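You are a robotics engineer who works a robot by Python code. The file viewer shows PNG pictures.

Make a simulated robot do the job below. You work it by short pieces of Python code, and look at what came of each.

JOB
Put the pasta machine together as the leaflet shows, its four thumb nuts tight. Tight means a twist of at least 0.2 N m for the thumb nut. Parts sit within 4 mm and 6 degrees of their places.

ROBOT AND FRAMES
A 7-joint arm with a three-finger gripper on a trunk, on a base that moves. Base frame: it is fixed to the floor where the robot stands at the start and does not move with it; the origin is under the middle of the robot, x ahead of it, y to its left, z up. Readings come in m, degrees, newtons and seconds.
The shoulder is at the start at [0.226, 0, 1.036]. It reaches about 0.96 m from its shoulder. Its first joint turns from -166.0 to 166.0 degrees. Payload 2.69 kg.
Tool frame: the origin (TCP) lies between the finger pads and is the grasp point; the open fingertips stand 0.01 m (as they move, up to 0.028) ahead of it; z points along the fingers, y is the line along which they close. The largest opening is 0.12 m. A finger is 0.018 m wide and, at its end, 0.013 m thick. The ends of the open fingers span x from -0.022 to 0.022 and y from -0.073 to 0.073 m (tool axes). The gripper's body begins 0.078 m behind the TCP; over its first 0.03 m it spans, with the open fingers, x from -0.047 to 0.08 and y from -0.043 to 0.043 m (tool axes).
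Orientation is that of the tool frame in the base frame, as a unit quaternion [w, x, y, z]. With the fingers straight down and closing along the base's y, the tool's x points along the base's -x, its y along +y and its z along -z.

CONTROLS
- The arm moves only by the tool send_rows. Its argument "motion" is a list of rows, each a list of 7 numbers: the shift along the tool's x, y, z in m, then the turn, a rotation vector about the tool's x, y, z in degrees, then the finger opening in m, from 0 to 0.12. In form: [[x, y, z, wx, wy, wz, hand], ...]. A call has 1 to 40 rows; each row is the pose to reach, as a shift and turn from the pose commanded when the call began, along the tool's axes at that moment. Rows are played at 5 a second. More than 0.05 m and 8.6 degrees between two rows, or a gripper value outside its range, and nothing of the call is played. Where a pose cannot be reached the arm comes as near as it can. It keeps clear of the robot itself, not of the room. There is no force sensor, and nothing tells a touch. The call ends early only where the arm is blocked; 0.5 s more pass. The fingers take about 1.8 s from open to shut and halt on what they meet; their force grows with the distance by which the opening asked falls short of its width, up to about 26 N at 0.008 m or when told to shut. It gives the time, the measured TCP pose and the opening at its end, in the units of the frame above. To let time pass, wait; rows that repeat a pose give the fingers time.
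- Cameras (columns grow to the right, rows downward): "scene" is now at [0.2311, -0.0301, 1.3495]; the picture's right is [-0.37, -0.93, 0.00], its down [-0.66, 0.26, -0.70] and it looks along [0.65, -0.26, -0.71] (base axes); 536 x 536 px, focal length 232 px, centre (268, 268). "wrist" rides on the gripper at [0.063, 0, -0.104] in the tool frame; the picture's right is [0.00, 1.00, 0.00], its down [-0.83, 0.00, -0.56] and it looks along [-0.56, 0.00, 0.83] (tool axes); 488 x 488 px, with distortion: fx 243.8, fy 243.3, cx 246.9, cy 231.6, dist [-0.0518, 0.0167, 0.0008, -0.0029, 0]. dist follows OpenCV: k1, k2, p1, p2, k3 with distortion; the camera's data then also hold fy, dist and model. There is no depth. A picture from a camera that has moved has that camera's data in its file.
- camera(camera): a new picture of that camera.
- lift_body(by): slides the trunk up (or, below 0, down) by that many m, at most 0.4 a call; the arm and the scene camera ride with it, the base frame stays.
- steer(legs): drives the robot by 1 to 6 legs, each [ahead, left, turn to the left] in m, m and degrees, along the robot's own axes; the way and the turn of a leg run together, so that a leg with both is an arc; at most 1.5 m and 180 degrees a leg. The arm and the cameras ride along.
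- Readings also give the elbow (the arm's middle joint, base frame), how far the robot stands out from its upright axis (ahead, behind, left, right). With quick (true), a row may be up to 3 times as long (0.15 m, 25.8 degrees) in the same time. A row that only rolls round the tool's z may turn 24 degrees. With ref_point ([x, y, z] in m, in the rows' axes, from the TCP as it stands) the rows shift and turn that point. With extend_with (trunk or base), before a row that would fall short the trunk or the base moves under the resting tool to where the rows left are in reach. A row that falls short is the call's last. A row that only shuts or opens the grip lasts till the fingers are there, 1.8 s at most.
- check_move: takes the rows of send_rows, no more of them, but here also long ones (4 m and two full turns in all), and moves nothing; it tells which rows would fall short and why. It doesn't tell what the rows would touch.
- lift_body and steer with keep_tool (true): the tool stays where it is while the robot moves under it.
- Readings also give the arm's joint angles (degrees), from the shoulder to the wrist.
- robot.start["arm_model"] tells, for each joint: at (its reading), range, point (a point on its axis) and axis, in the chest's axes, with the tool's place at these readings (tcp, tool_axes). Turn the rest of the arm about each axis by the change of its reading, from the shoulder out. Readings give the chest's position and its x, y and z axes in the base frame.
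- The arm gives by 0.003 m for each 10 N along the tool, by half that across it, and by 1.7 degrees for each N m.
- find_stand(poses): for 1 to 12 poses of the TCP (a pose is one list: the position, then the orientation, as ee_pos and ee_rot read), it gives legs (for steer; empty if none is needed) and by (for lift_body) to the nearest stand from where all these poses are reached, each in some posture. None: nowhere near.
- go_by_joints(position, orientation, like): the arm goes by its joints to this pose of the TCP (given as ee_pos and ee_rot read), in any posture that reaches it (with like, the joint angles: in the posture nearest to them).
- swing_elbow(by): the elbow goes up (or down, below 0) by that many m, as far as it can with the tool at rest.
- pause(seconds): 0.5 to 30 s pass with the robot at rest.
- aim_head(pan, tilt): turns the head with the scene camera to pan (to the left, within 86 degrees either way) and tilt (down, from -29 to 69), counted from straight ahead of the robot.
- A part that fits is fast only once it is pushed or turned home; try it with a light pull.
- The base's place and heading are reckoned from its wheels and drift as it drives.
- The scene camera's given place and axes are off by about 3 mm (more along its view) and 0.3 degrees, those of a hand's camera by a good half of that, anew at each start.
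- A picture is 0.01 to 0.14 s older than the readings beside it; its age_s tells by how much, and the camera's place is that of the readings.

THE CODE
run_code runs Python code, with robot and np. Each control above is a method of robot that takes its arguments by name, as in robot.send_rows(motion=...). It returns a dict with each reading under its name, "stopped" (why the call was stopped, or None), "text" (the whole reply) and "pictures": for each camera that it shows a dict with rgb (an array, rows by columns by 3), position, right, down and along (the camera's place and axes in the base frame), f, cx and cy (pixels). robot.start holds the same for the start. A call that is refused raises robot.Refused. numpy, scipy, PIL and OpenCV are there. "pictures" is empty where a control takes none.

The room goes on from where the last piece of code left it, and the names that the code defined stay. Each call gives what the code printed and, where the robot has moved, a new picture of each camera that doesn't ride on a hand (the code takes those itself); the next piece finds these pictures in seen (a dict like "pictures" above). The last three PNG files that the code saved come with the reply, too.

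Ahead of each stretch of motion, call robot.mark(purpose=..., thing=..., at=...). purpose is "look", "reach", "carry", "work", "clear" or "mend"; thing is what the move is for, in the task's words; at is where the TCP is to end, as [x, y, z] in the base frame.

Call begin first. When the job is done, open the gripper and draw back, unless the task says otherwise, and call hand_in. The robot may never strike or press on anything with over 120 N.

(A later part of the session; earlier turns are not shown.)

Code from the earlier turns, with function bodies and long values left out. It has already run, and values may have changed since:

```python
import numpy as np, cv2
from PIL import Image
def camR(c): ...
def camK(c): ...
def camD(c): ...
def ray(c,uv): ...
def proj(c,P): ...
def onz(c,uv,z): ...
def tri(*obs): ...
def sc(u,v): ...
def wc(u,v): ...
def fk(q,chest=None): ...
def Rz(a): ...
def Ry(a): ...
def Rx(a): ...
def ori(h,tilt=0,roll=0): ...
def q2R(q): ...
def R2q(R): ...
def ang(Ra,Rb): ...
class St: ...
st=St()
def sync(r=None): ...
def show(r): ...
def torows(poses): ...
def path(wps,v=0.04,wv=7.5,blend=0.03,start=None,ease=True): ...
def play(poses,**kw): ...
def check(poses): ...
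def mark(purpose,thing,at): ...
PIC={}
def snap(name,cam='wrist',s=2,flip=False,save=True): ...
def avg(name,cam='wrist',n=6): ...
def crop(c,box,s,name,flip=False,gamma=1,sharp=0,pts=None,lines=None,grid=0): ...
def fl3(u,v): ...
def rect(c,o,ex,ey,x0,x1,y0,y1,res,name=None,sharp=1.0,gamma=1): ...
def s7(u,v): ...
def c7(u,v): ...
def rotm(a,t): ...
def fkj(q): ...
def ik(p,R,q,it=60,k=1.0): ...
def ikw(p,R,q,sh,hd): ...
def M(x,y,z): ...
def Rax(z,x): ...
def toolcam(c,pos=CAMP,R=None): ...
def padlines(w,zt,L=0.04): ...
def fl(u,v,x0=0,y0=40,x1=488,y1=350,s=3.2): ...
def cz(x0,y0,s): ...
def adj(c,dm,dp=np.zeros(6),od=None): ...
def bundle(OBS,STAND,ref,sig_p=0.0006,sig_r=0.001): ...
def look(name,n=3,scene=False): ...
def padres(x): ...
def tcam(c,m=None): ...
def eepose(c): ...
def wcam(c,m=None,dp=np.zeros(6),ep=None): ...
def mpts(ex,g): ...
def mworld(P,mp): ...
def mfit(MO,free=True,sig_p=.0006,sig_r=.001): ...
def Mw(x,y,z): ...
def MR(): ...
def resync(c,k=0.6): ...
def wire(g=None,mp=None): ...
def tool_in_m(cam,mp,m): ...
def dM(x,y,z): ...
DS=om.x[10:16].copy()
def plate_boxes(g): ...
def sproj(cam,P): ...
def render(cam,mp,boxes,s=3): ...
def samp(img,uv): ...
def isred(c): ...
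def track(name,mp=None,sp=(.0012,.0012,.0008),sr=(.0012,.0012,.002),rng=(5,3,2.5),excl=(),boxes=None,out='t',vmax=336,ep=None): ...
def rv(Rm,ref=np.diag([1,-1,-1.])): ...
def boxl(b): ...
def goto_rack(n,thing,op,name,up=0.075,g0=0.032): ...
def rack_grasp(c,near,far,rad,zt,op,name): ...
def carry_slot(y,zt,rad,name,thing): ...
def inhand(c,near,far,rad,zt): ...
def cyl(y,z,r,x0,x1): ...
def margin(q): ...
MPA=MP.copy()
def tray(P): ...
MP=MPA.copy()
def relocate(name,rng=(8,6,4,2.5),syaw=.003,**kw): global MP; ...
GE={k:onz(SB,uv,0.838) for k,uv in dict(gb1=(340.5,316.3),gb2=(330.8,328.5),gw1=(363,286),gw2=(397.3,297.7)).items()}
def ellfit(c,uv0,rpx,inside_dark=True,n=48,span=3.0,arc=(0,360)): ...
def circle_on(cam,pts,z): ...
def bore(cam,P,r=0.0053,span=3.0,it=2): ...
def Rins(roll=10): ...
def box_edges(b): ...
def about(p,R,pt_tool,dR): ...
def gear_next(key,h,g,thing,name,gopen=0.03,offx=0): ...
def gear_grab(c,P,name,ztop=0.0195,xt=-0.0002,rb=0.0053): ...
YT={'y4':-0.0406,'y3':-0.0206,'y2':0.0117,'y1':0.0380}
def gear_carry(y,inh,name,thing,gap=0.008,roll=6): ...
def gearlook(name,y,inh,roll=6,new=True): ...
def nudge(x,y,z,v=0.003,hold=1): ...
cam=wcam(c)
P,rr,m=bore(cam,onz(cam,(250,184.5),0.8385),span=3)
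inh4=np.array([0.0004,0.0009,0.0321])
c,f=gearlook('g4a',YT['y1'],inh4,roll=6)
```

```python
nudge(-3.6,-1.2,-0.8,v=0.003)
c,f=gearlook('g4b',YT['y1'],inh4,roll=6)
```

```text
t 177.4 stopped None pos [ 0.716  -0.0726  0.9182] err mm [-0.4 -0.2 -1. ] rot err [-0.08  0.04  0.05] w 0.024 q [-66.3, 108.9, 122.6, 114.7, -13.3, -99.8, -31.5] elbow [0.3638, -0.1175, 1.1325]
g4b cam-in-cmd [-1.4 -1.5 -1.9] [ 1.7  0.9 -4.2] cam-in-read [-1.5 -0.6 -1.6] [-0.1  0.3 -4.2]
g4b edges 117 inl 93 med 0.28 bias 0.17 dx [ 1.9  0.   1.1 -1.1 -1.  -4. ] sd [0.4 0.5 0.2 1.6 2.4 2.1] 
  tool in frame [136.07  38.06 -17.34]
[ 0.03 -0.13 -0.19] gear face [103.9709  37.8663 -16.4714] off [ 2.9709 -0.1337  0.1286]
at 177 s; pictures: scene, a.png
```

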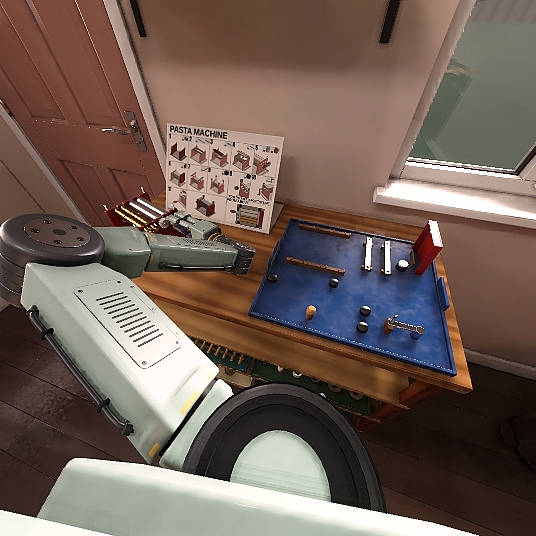

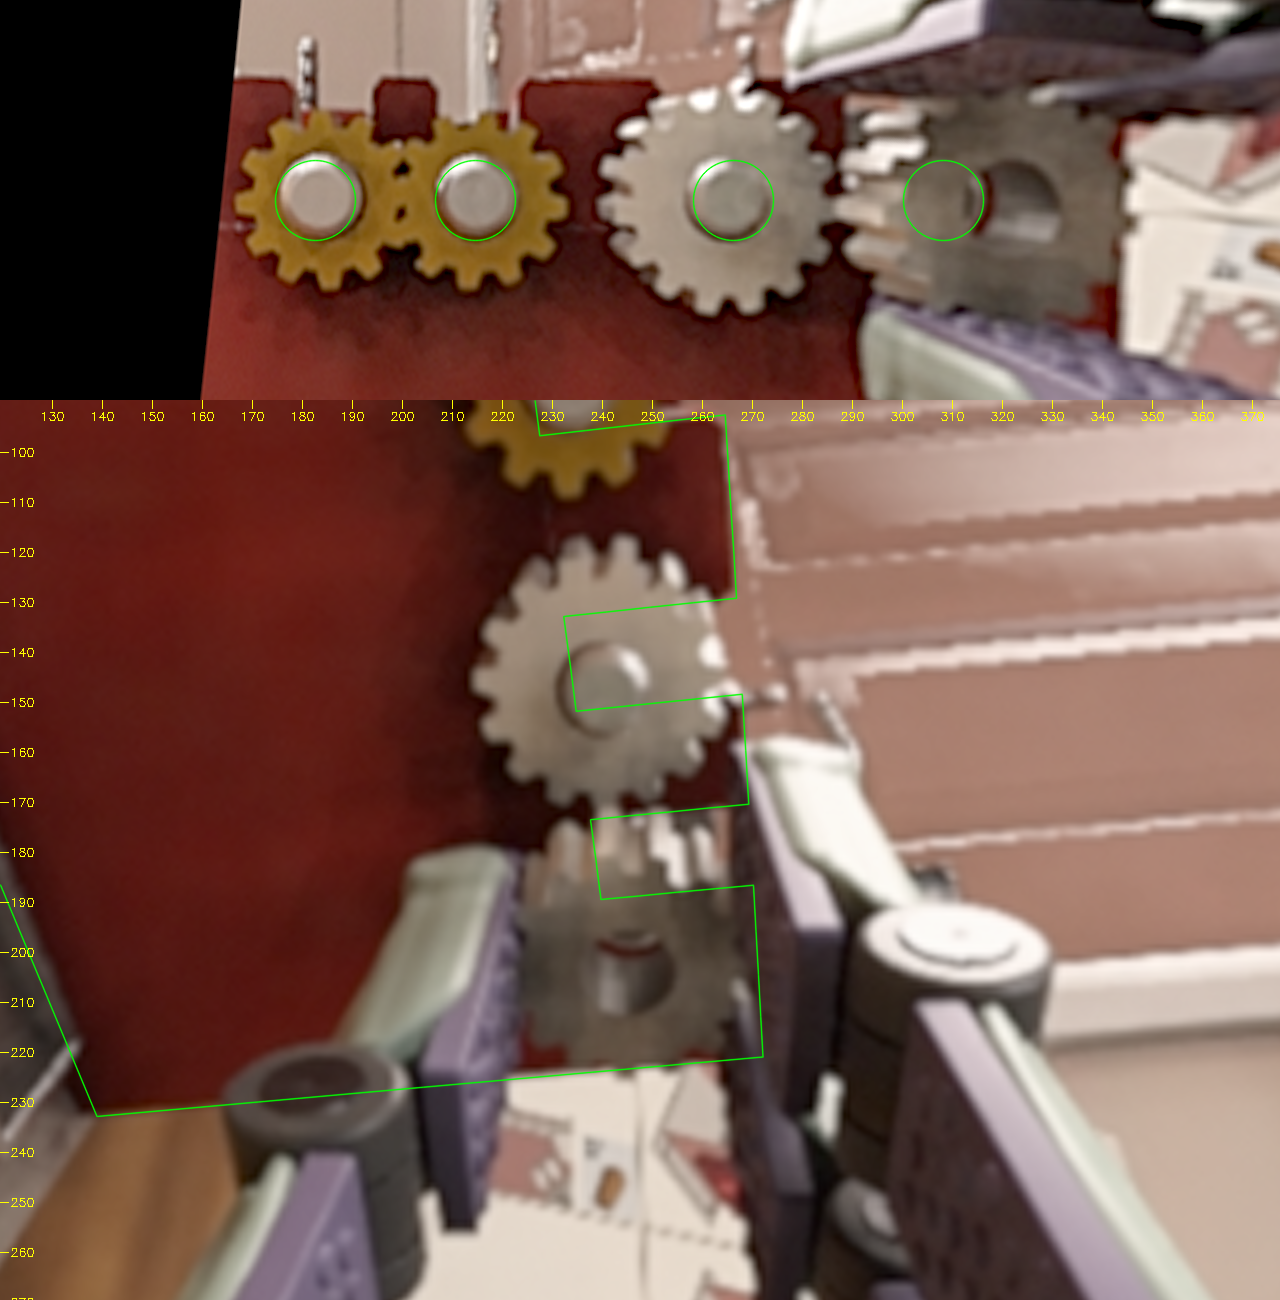

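```python
ps=path([(st.p+dM(-0.008,0.0002,0.0002),None,None,0.0018)]);r=play(ps+ps[-1:])
c,f=gearlook('g4c',YT['y1'],inh4,roll=6)
```

```text
t 178.9 stopped None pos [ 0.7198 -0.0658  0.919 ] err mm [-0.6 -0.3 -0.4] rot err [-0.11 -0.03 -0.03] w 0.024 q [-68.0, 106.3, 120.4, 113.5, -10.6, -99.1, -28.4] elbow [0.3531, -0.1082, 1.1197]
g4c cam-in-cmd [-1.1 -0.4 -1.6] [ 1.1  0.9 -2.6] cam-in-read [-1.5  0.  -1.1] [-0.2  1.6 -1.2]
g4c edges 112 inl 92 med 0.33 bias 0.08 dx [ 1.5  0.3 -0.3 -0.3 -1.  -4.5] sd [0.3 0.4 0.2 1.7 2.4 2. ] 
  tool in frame [128.03  37.68 -17.65]
[ 0.   -0.06 -0.26] gear face [ 95.927   37.5246 -16.7452] off [-5.073  -0.4754 -0.1452]
at 179 s; pictures: scene, a.png
```

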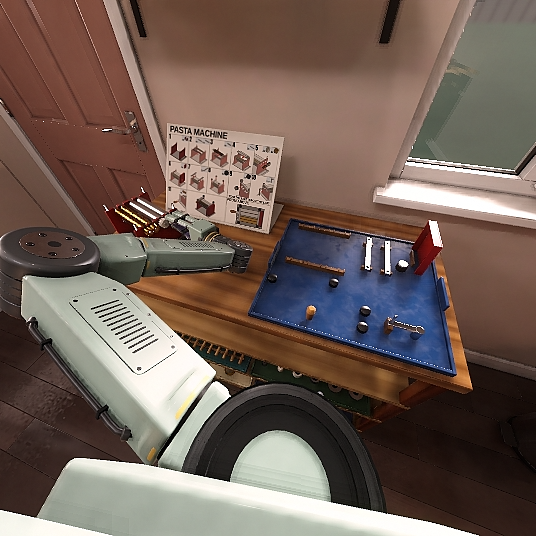

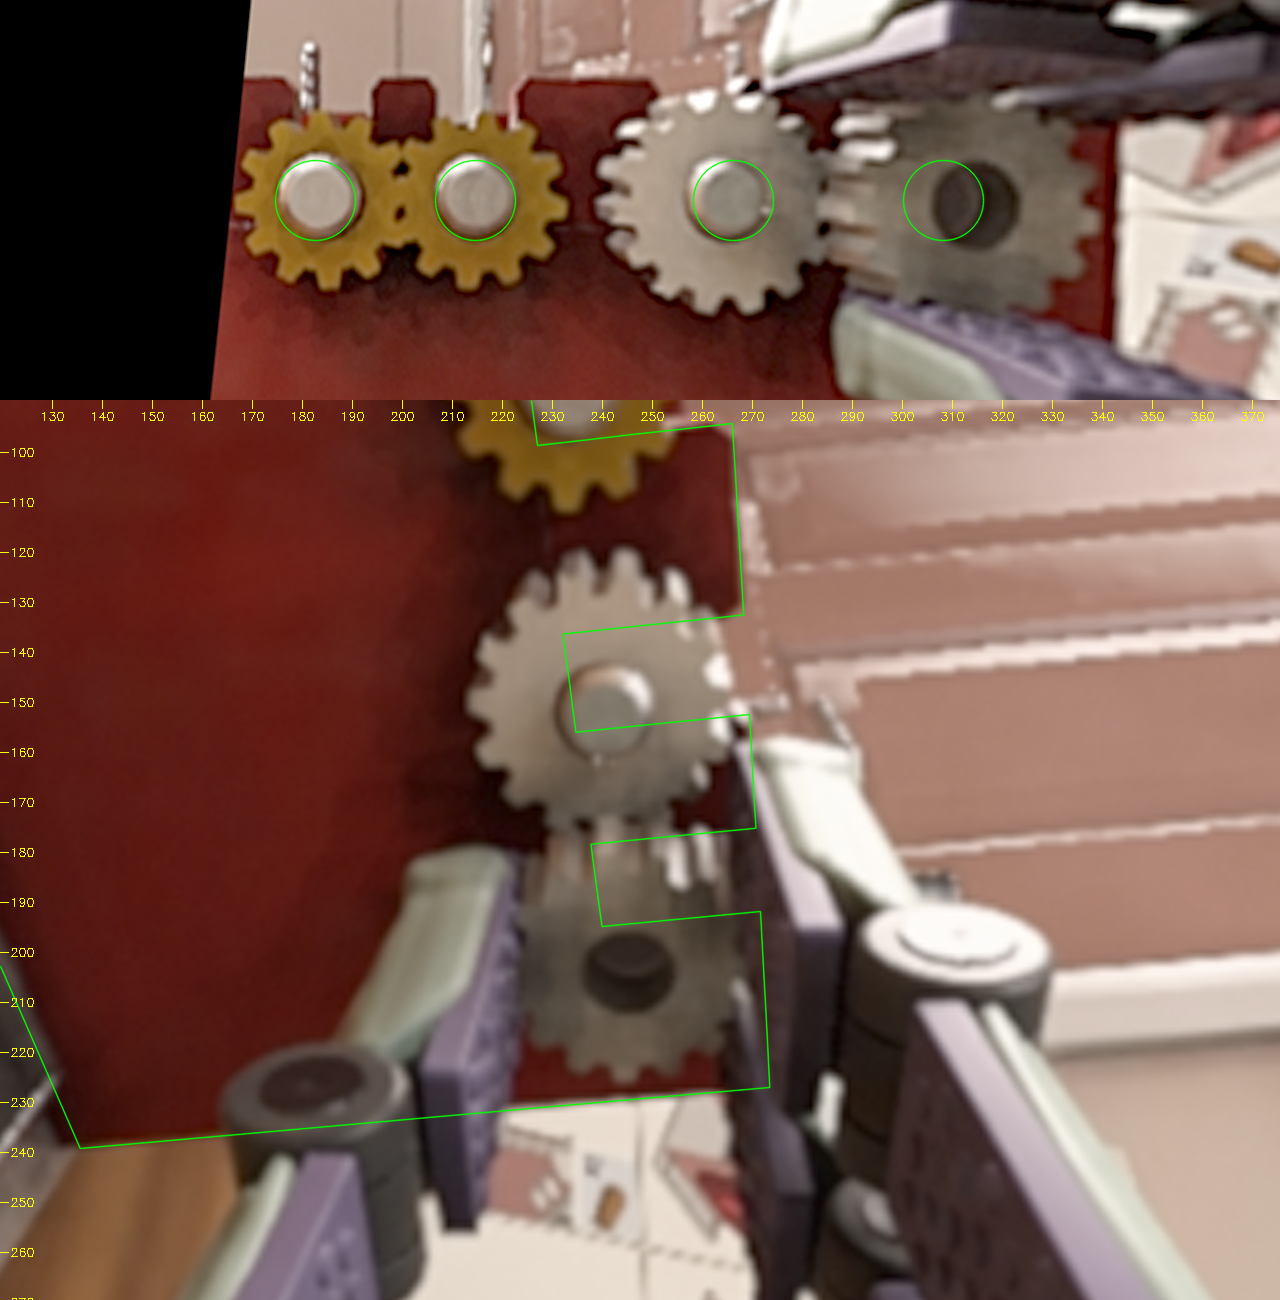

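```python
ps=path([(st.p+dM(-0.0119,0.0003,0.0002),None,None,0.0035)]);r=play(ps+ps[-1:])
c,f=gearlook('g4d',YT['y1'],inh4,roll=6)
crop(c['cam'],(0,0,488,350),3,'b',grid=20,gamma=0.7)
```

```text
t 180.3 stopped None pos [ 0.7271 -0.0545  0.9187] err mm [ 0.8  0.7 -0.9] rot err [-0.08  0.04  0.05] w 0.024 q [-68.2, 106.1, 120.4, 111.6, -10.4, -97.2, -28.0] elbow [0.3499, -0.1081, 1.1175]
g4d cam-in-cmd [-2.1 -1.3 -0.7] [ 3.1  1.4 -5.2] cam-in-read [-1.6 -0.6 -1.6] [ 1.4  0.7 -5.2]
g4d edges 109 inl 84 med 0.17 bias 0.17 dx [ 0.6 -0.   0.6 -0.4 -0.9 -7.4] sd [0.3 0.4 0.2 1.5 2.5 2. ] 
  tool in frame [115.6   38.08 -17.39]
[ 0.03 -0.14 -0.36] gear face [ 83.5011  37.9818 -16.5314] off [-17.4989  -0.0182   0.0686]
at 180 s; pictures: scene, a.png, b.png
```

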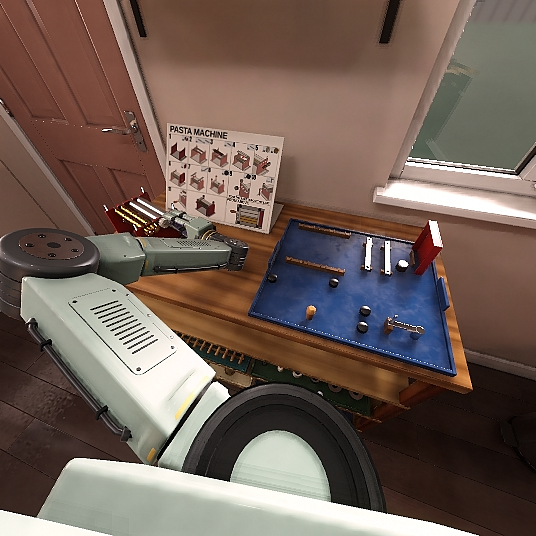

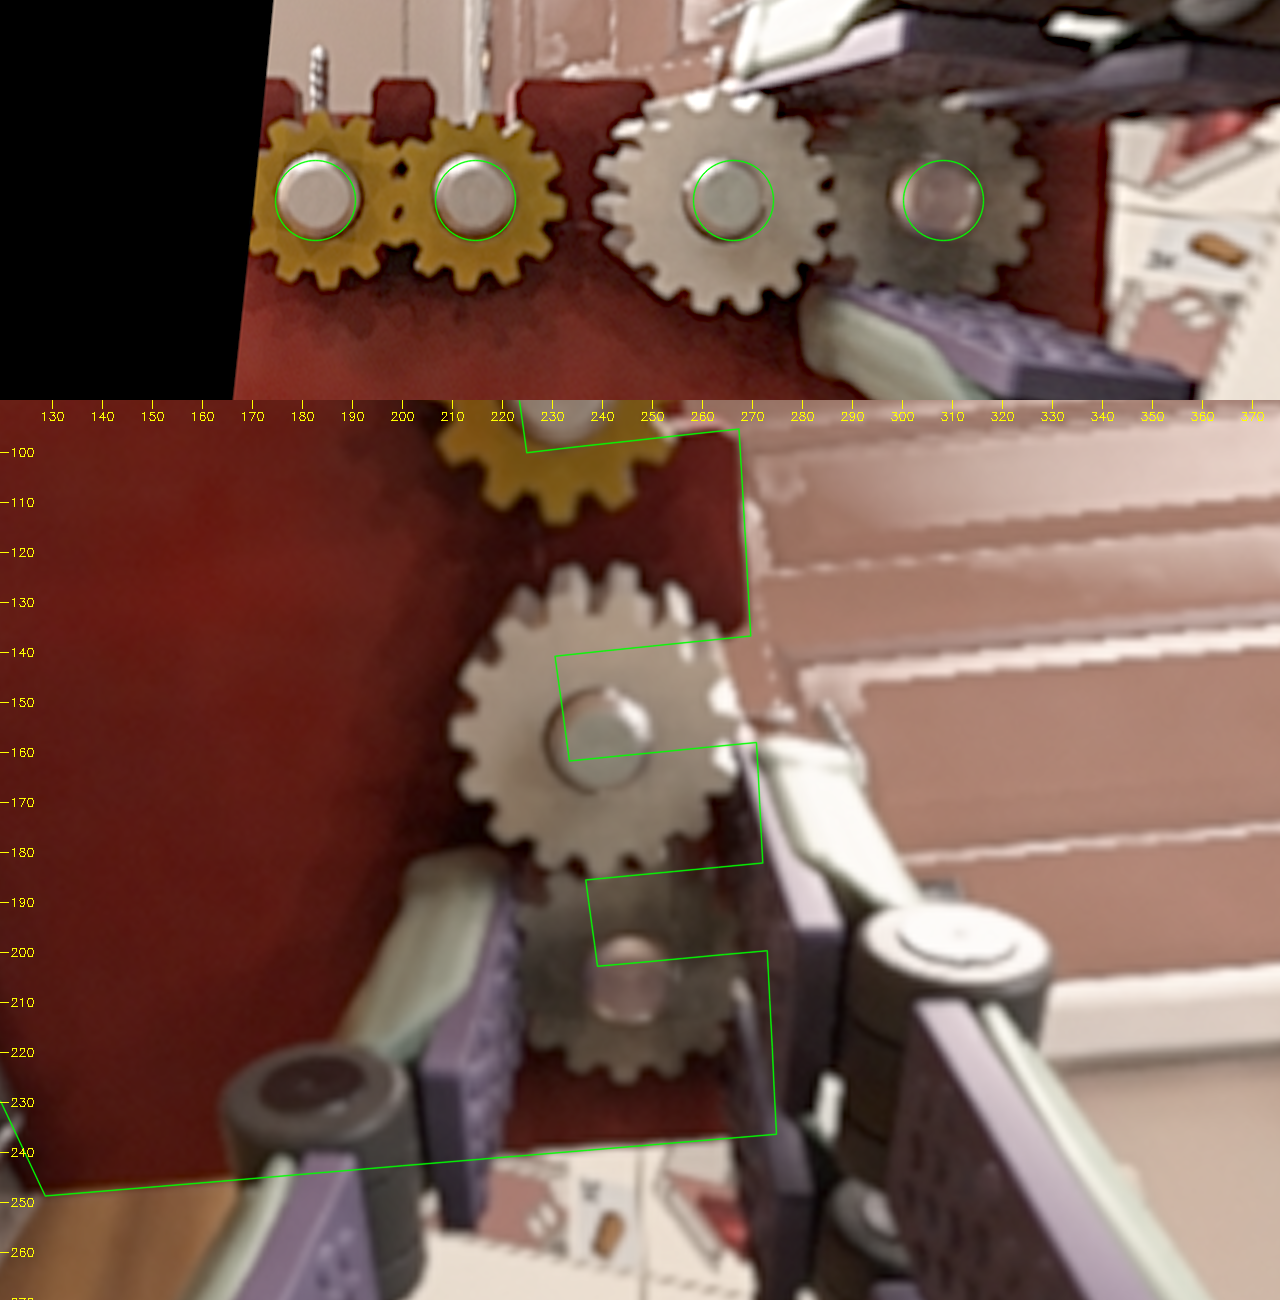

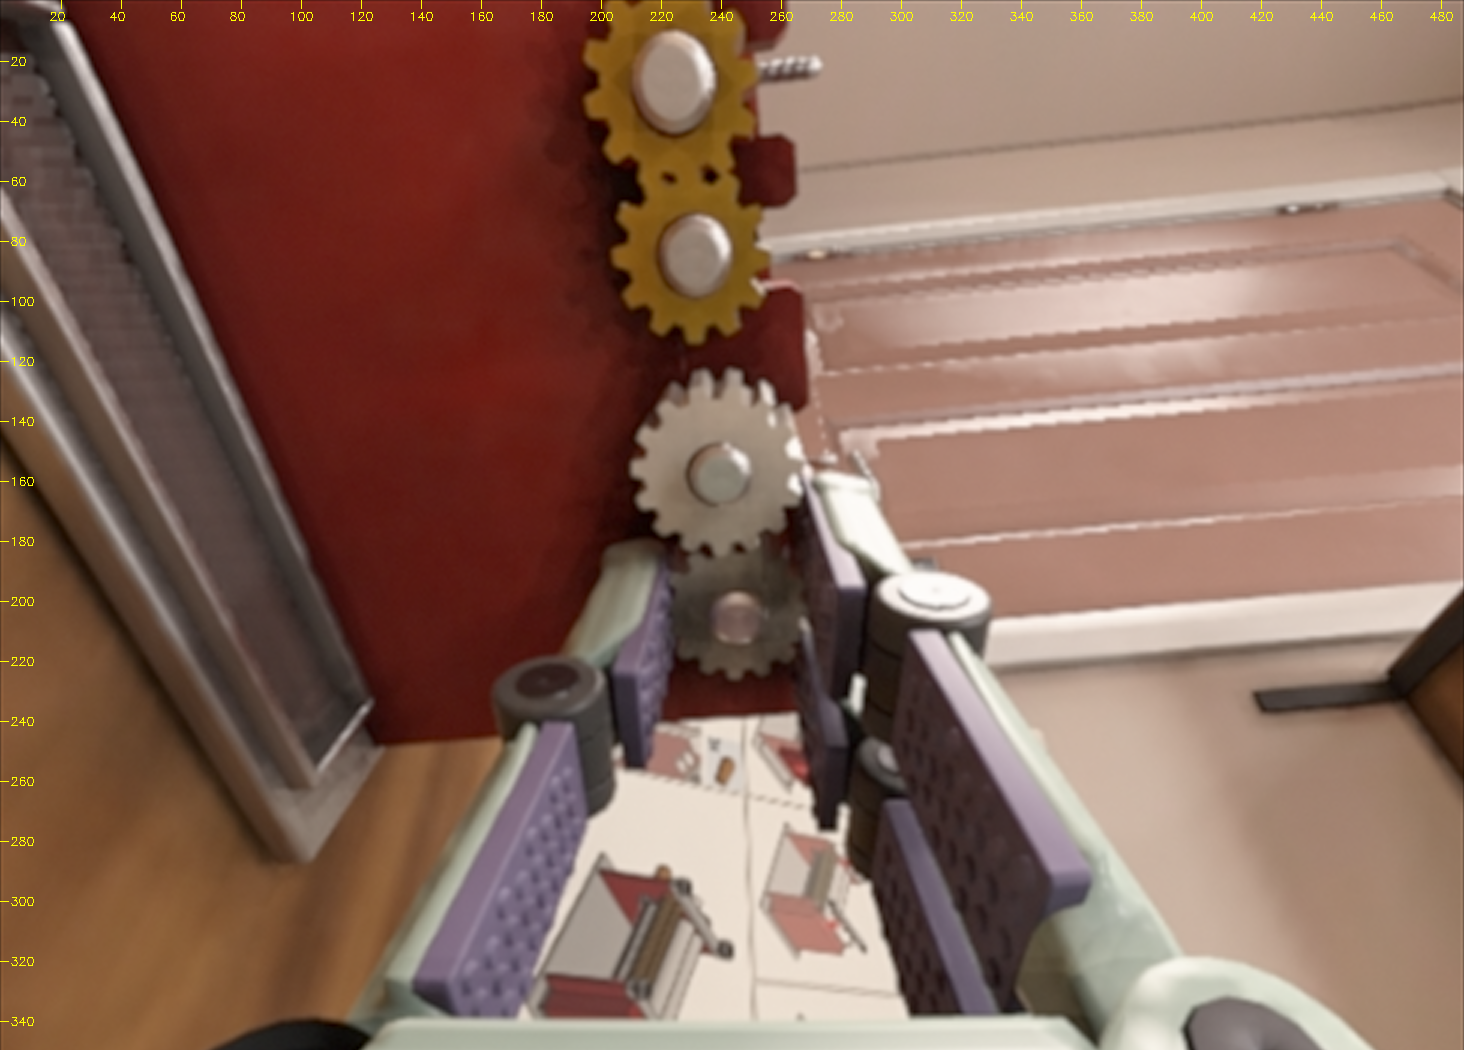

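```python
a=crop(PIC['g4d']['cam'],(40,170,160,300),8,None,grid=10,gamma=0.55,sharp=0.8)
b=crop(PIC['g2d']['cam'],(0,100,120,230),8,None,grid=10,gamma=0.55,sharp=0.8)
Image.fromarray(np.hstack([a,b])).save('a.png')
crop(PIC['g2d']['cam'],(0,0,488,350),3,'b',grid=20,gamma=0.6)
cam=PIC['top1']['cam'];print(PIC['top1']['pm'],cam['position'])
crop(cam,(0,0,488,350),3,'c',grid=20,gamma=0.8)
```

```text
[-0.0001  0.0114  0.1174] [ 0.7225 -0.0033  1.154 ]
at 180 s; pictures: a.png, b.png, c.png
```

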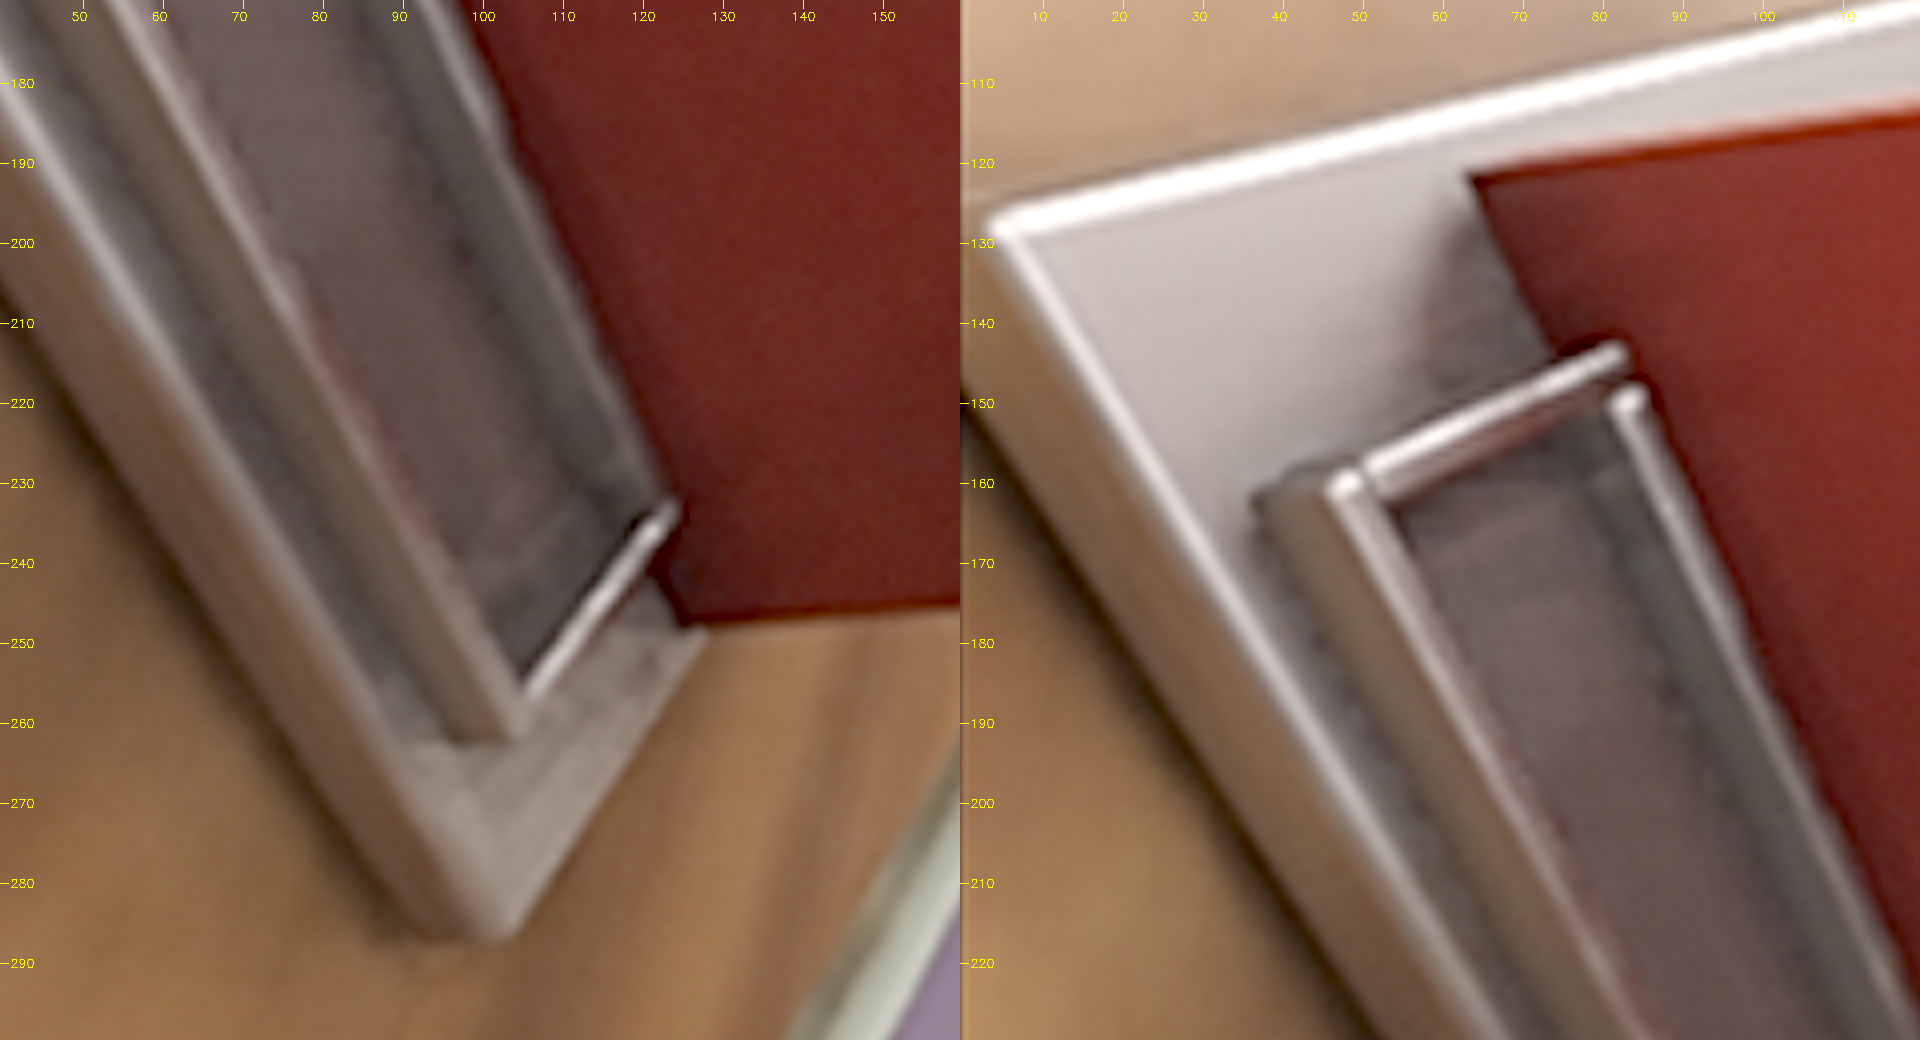

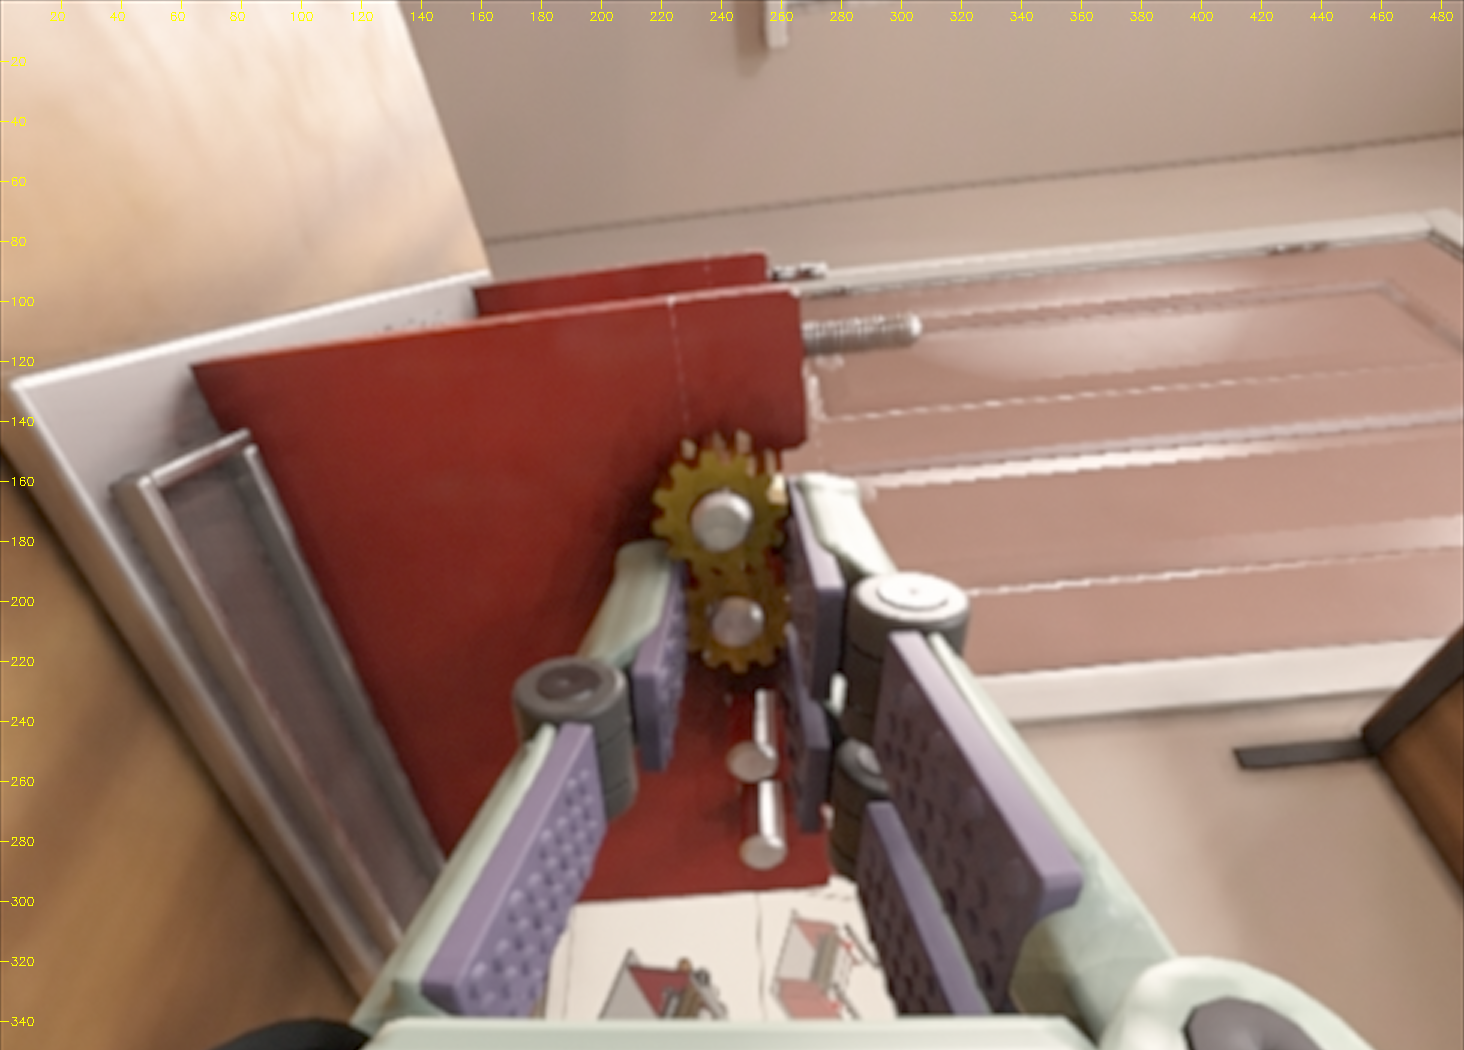

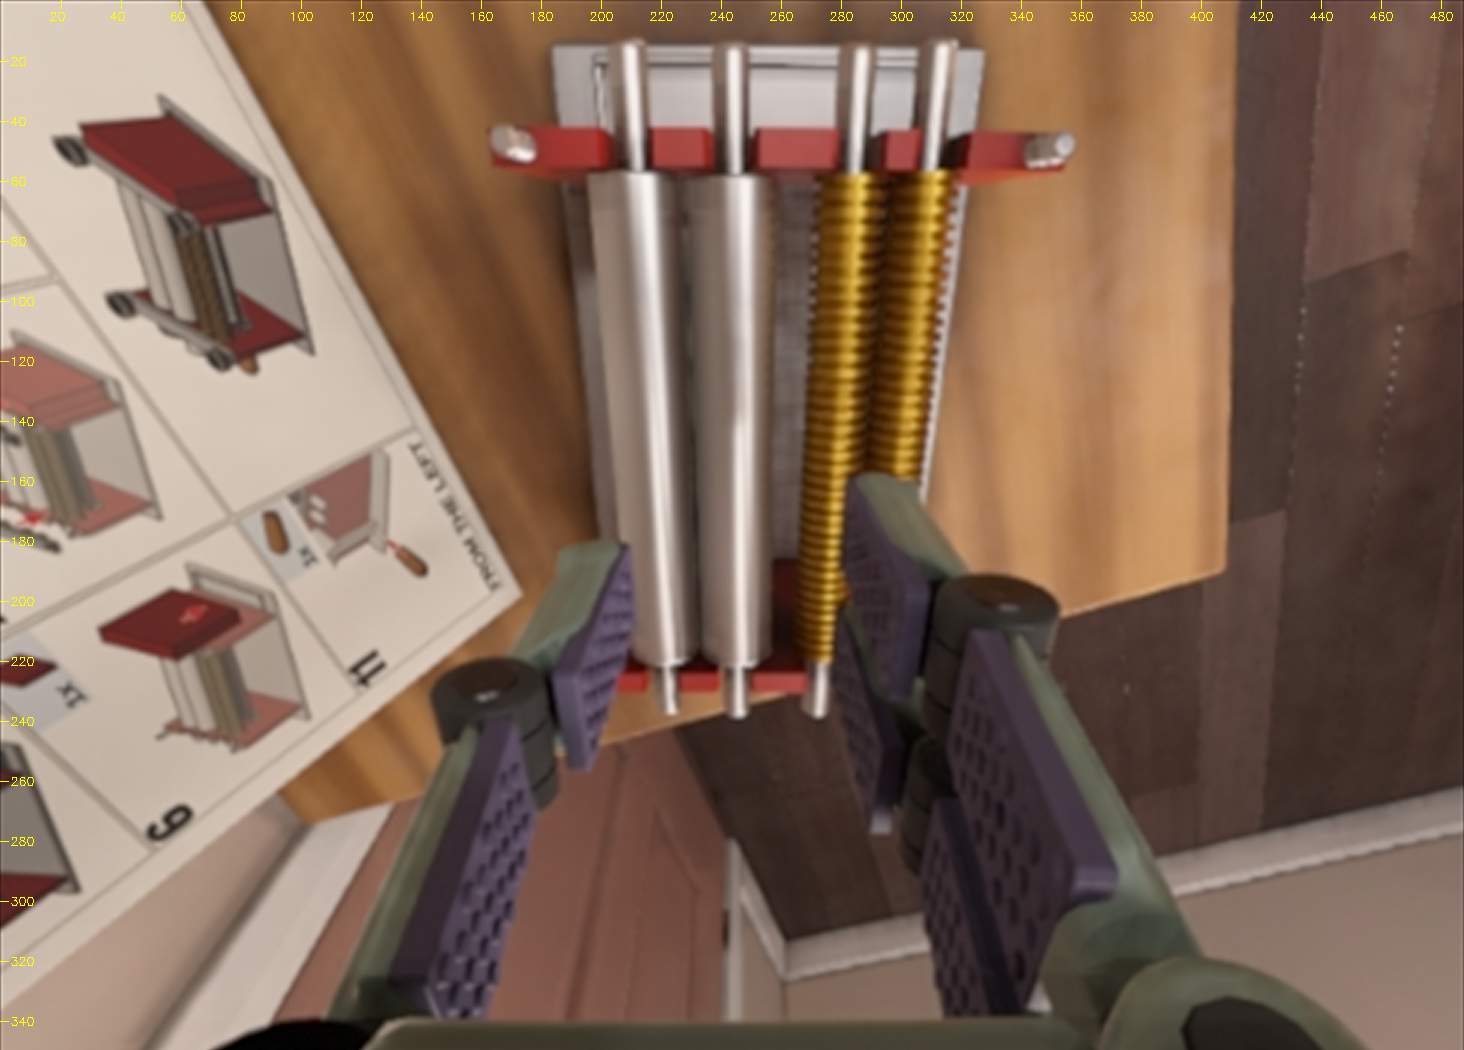

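```python
def tom(P,mp=None):
    mp=MP if mp is None else mp; return (np.array(P)-mp[:3])@Rz(np.degrees(mp[3]))
def onm(cam,uv,ax,val,mp=None):
    mp=MP if mp is None else mp;o,d=ray(cam,uv);Q=Rz(np.degrees(mp[3]));o=(o-mp[:3])@Q;d=d@Q;return o+d*(val-o[ax])/d[ax]
c4=PIC['g4d']['cam'];c2=PIC['g2d']['cam'];f4=cz(40,170,8);f2=cz(0,100,8)
print('plate bottom front',onm(c2,f2(1468-960,175),0,0.083)*1000,'rear',onm(c4,f4(682,627),0,0.083)*1000)
print('rim top at plate: front end',onm(c2,f2(1625-960,350),0,0.083)*1000,'inner rim end',onm(c2,f2(1632-960,400),0,0.084)*1000,'rear end',onm(c4,f4(675,508),0,0.083)*1000)
for z in(-0.106,-0.105):
  print(z,'rim outer bottom front',onm(c2,f2(1252-960,497),2,z)*1000,'rear',onm(c4,f4(455,743),2,z)*1000,'base corner',onm(c2,f2(995-960,225),2,z)*1000,onm(c4,f4(500,938),2,z)*1000)
ims=[]
for k in['g2d','g3c','g4d']:
    b=rect(PIC[k]['cam'],Mw(0,0,-0.0995),dM(0,1,0),dM(-1,0,0),-0.08,0.08,-0.125,-0.075,0.000125,gamma=0.55,sharp=0.8)
    for x in(83,90,100,110):cv2.line(b,(0,int((x-75)/0.125)),(15,int((x-75)/0.125)),(0,255,0));cv2.putText(b,str(x),(18,int((x-75)/0.125)+4),0,0.4,(0,255,0))
    for y in range(-70,71,10):cv2.line(b,(int((y+80)/0.125),0),(int((y+80)/0.125),12),(0,255,0));cv2.putText(b,str(y),(int((y+80)/0.125)-10,25),0,0.4,(0,255,0))
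    ims.append(b)
Image.fromarray(np.vstack(ims)).save('a.png')
ims=[]
for k in['top1','m1','m9']:
    cam=PIC[k].get('cam')
    if cam is None: continue
    Q=Rz(np.degrees(MPA[3]));print(k,tom(cam['position'],MPA))
    b=rect(cam,mworld([0,0,-0.0995],MPA)[0],Q[:,1],-Q[:,0],-0.08,0.08,-0.125,-0.075,0.000125,gamma=1,sharp=0.8)
    for x in(83,90,100,110):cv2.line(b,(0,int((x-75)/0.125)),(15,int((x-75)/0.125)),(0,255,0));cv2.putText(b,str(x),(18,int((x-75)/0.125)+4),0,0.4,(0,255,0))
    for y in range(-70,71,10):cv2.line(b,(int((y+80)/0.125),0),(int((y+80)/0.125),12),(0,255,0));cv2.putText(b,str(y),(int((y+80)/0.125)-10,25),0,0.4,(0,255,0))
    ims.append(b)
Image.fromarray(np.vstack(ims)).save('b.png')
```

```text
plate bottom front [  83.      -71.9345 -105.9075] rear [  83.       70.9303 -106.0477]
rim top at plate: front end [  83.      -60.04   -100.7837] inner rim end [  84.      -56.946  -101.1818] rear end [  83.       58.4798 -101.7108]
-0.106 rim outer bottom front [ 112.0017  -59.7894 -106.    ] rear [ 112.3848   58.7189 -106.    ] base corner [ 117.3345  -75.3046 -106.    ] [ 118.3016   72.8633 -106.    ]
-0.105 rim outer bottom front [ 113.0989  -60.03   -105.    ] rear [ 113.4826   57.85   -105.    ] base corner [ 118.3767  -75.3852 -105.    ] [ 119.3383   71.8482 -105.    ]
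top1 [0.0629 0.0098 0.221 ]
m9 [0.061  0.0239 0.087 ]
at 180 s; pictures: a.png, b.png
```

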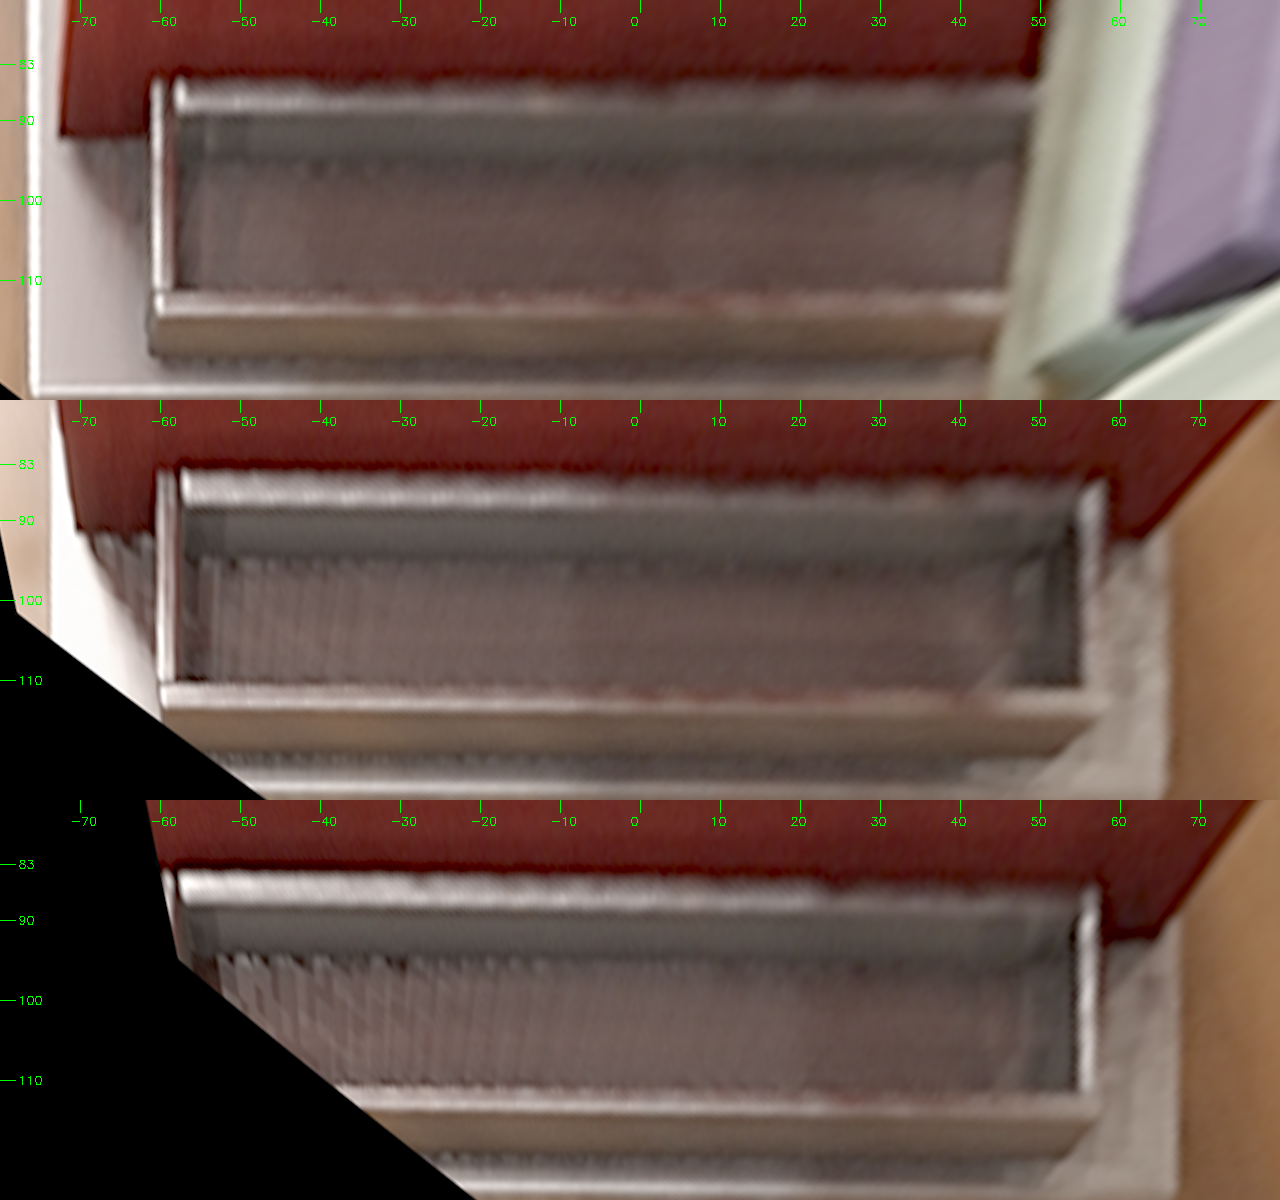

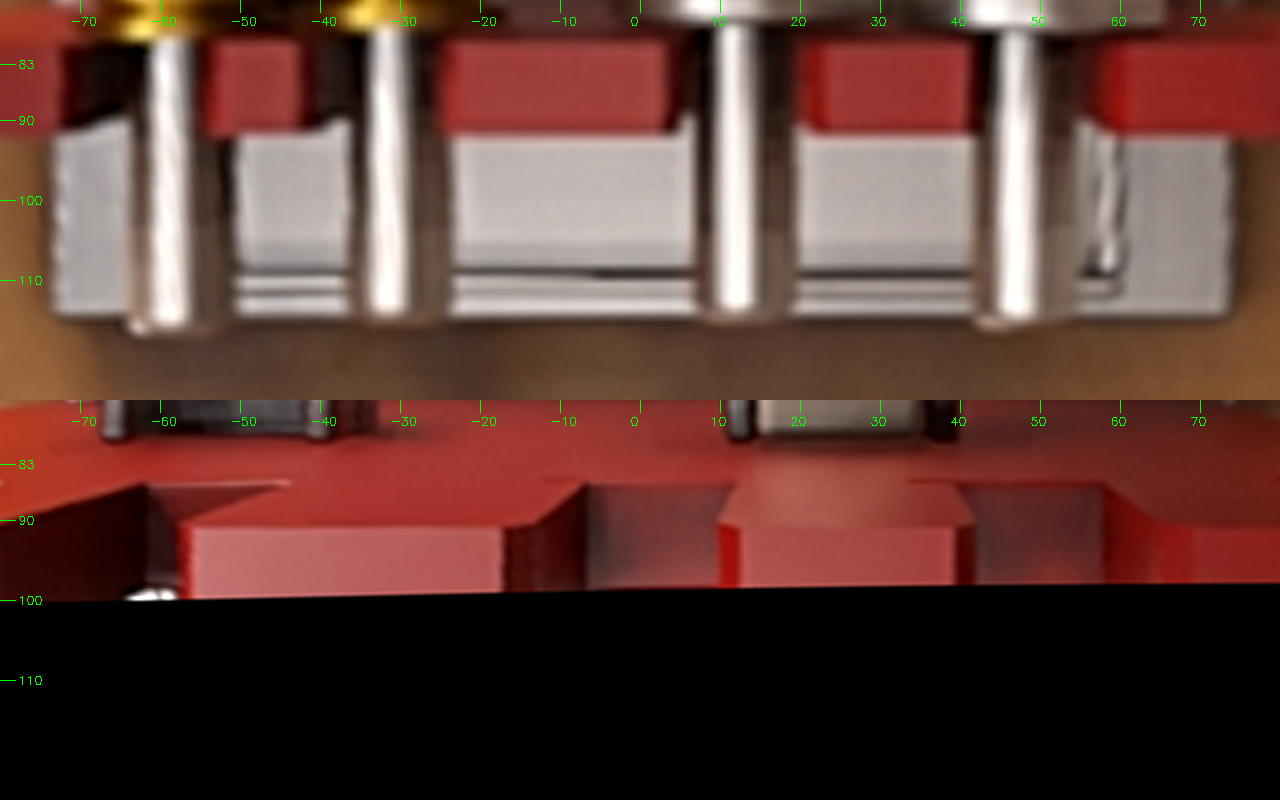

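```python
q=np.array(st.last['joint angles'],float)
p,R,ps,J=fkj(q);print(np.round(ps,3),p,[round(float(np.linalg.norm(a-b)),3) for a,b in zip(ps[:-1],ps[1:])],np.linalg.norm(p-ps[5]))
s=adj(PIC['sB'],DS)
a=crop(s,(390,210,460,290),10,None,grid=10,gamma=0.7,sharp=0.5)
c=wcam(PIC['tray1']);print(eepose(PIC['tray1'])[0])
b=crop(c,(0,0,488,350),3,'b',grid=20,gamma=0.7)
Image.fromarray(a).save('a.png')
```

```text
[[ 0.1    0.     0.1  ]
 [ 0.1    0.     0.   ]
 [ 0.139  0.096  0.03 ]
 [ 0.259  0.314  0.083]
 [ 0.358  0.283  0.022]
 [ 0.52   0.159 -0.114]
 [ 0.553  0.221 -0.114]] [ 0.6323  0.366  -0.1145] [0.1, 0.108, 0.254, 0.12, 0.245, 0.07] 0.23539999941217518
[ 0.4521 -0.5     1.0222]
at 180 s; pictures: b.png, a.png
```

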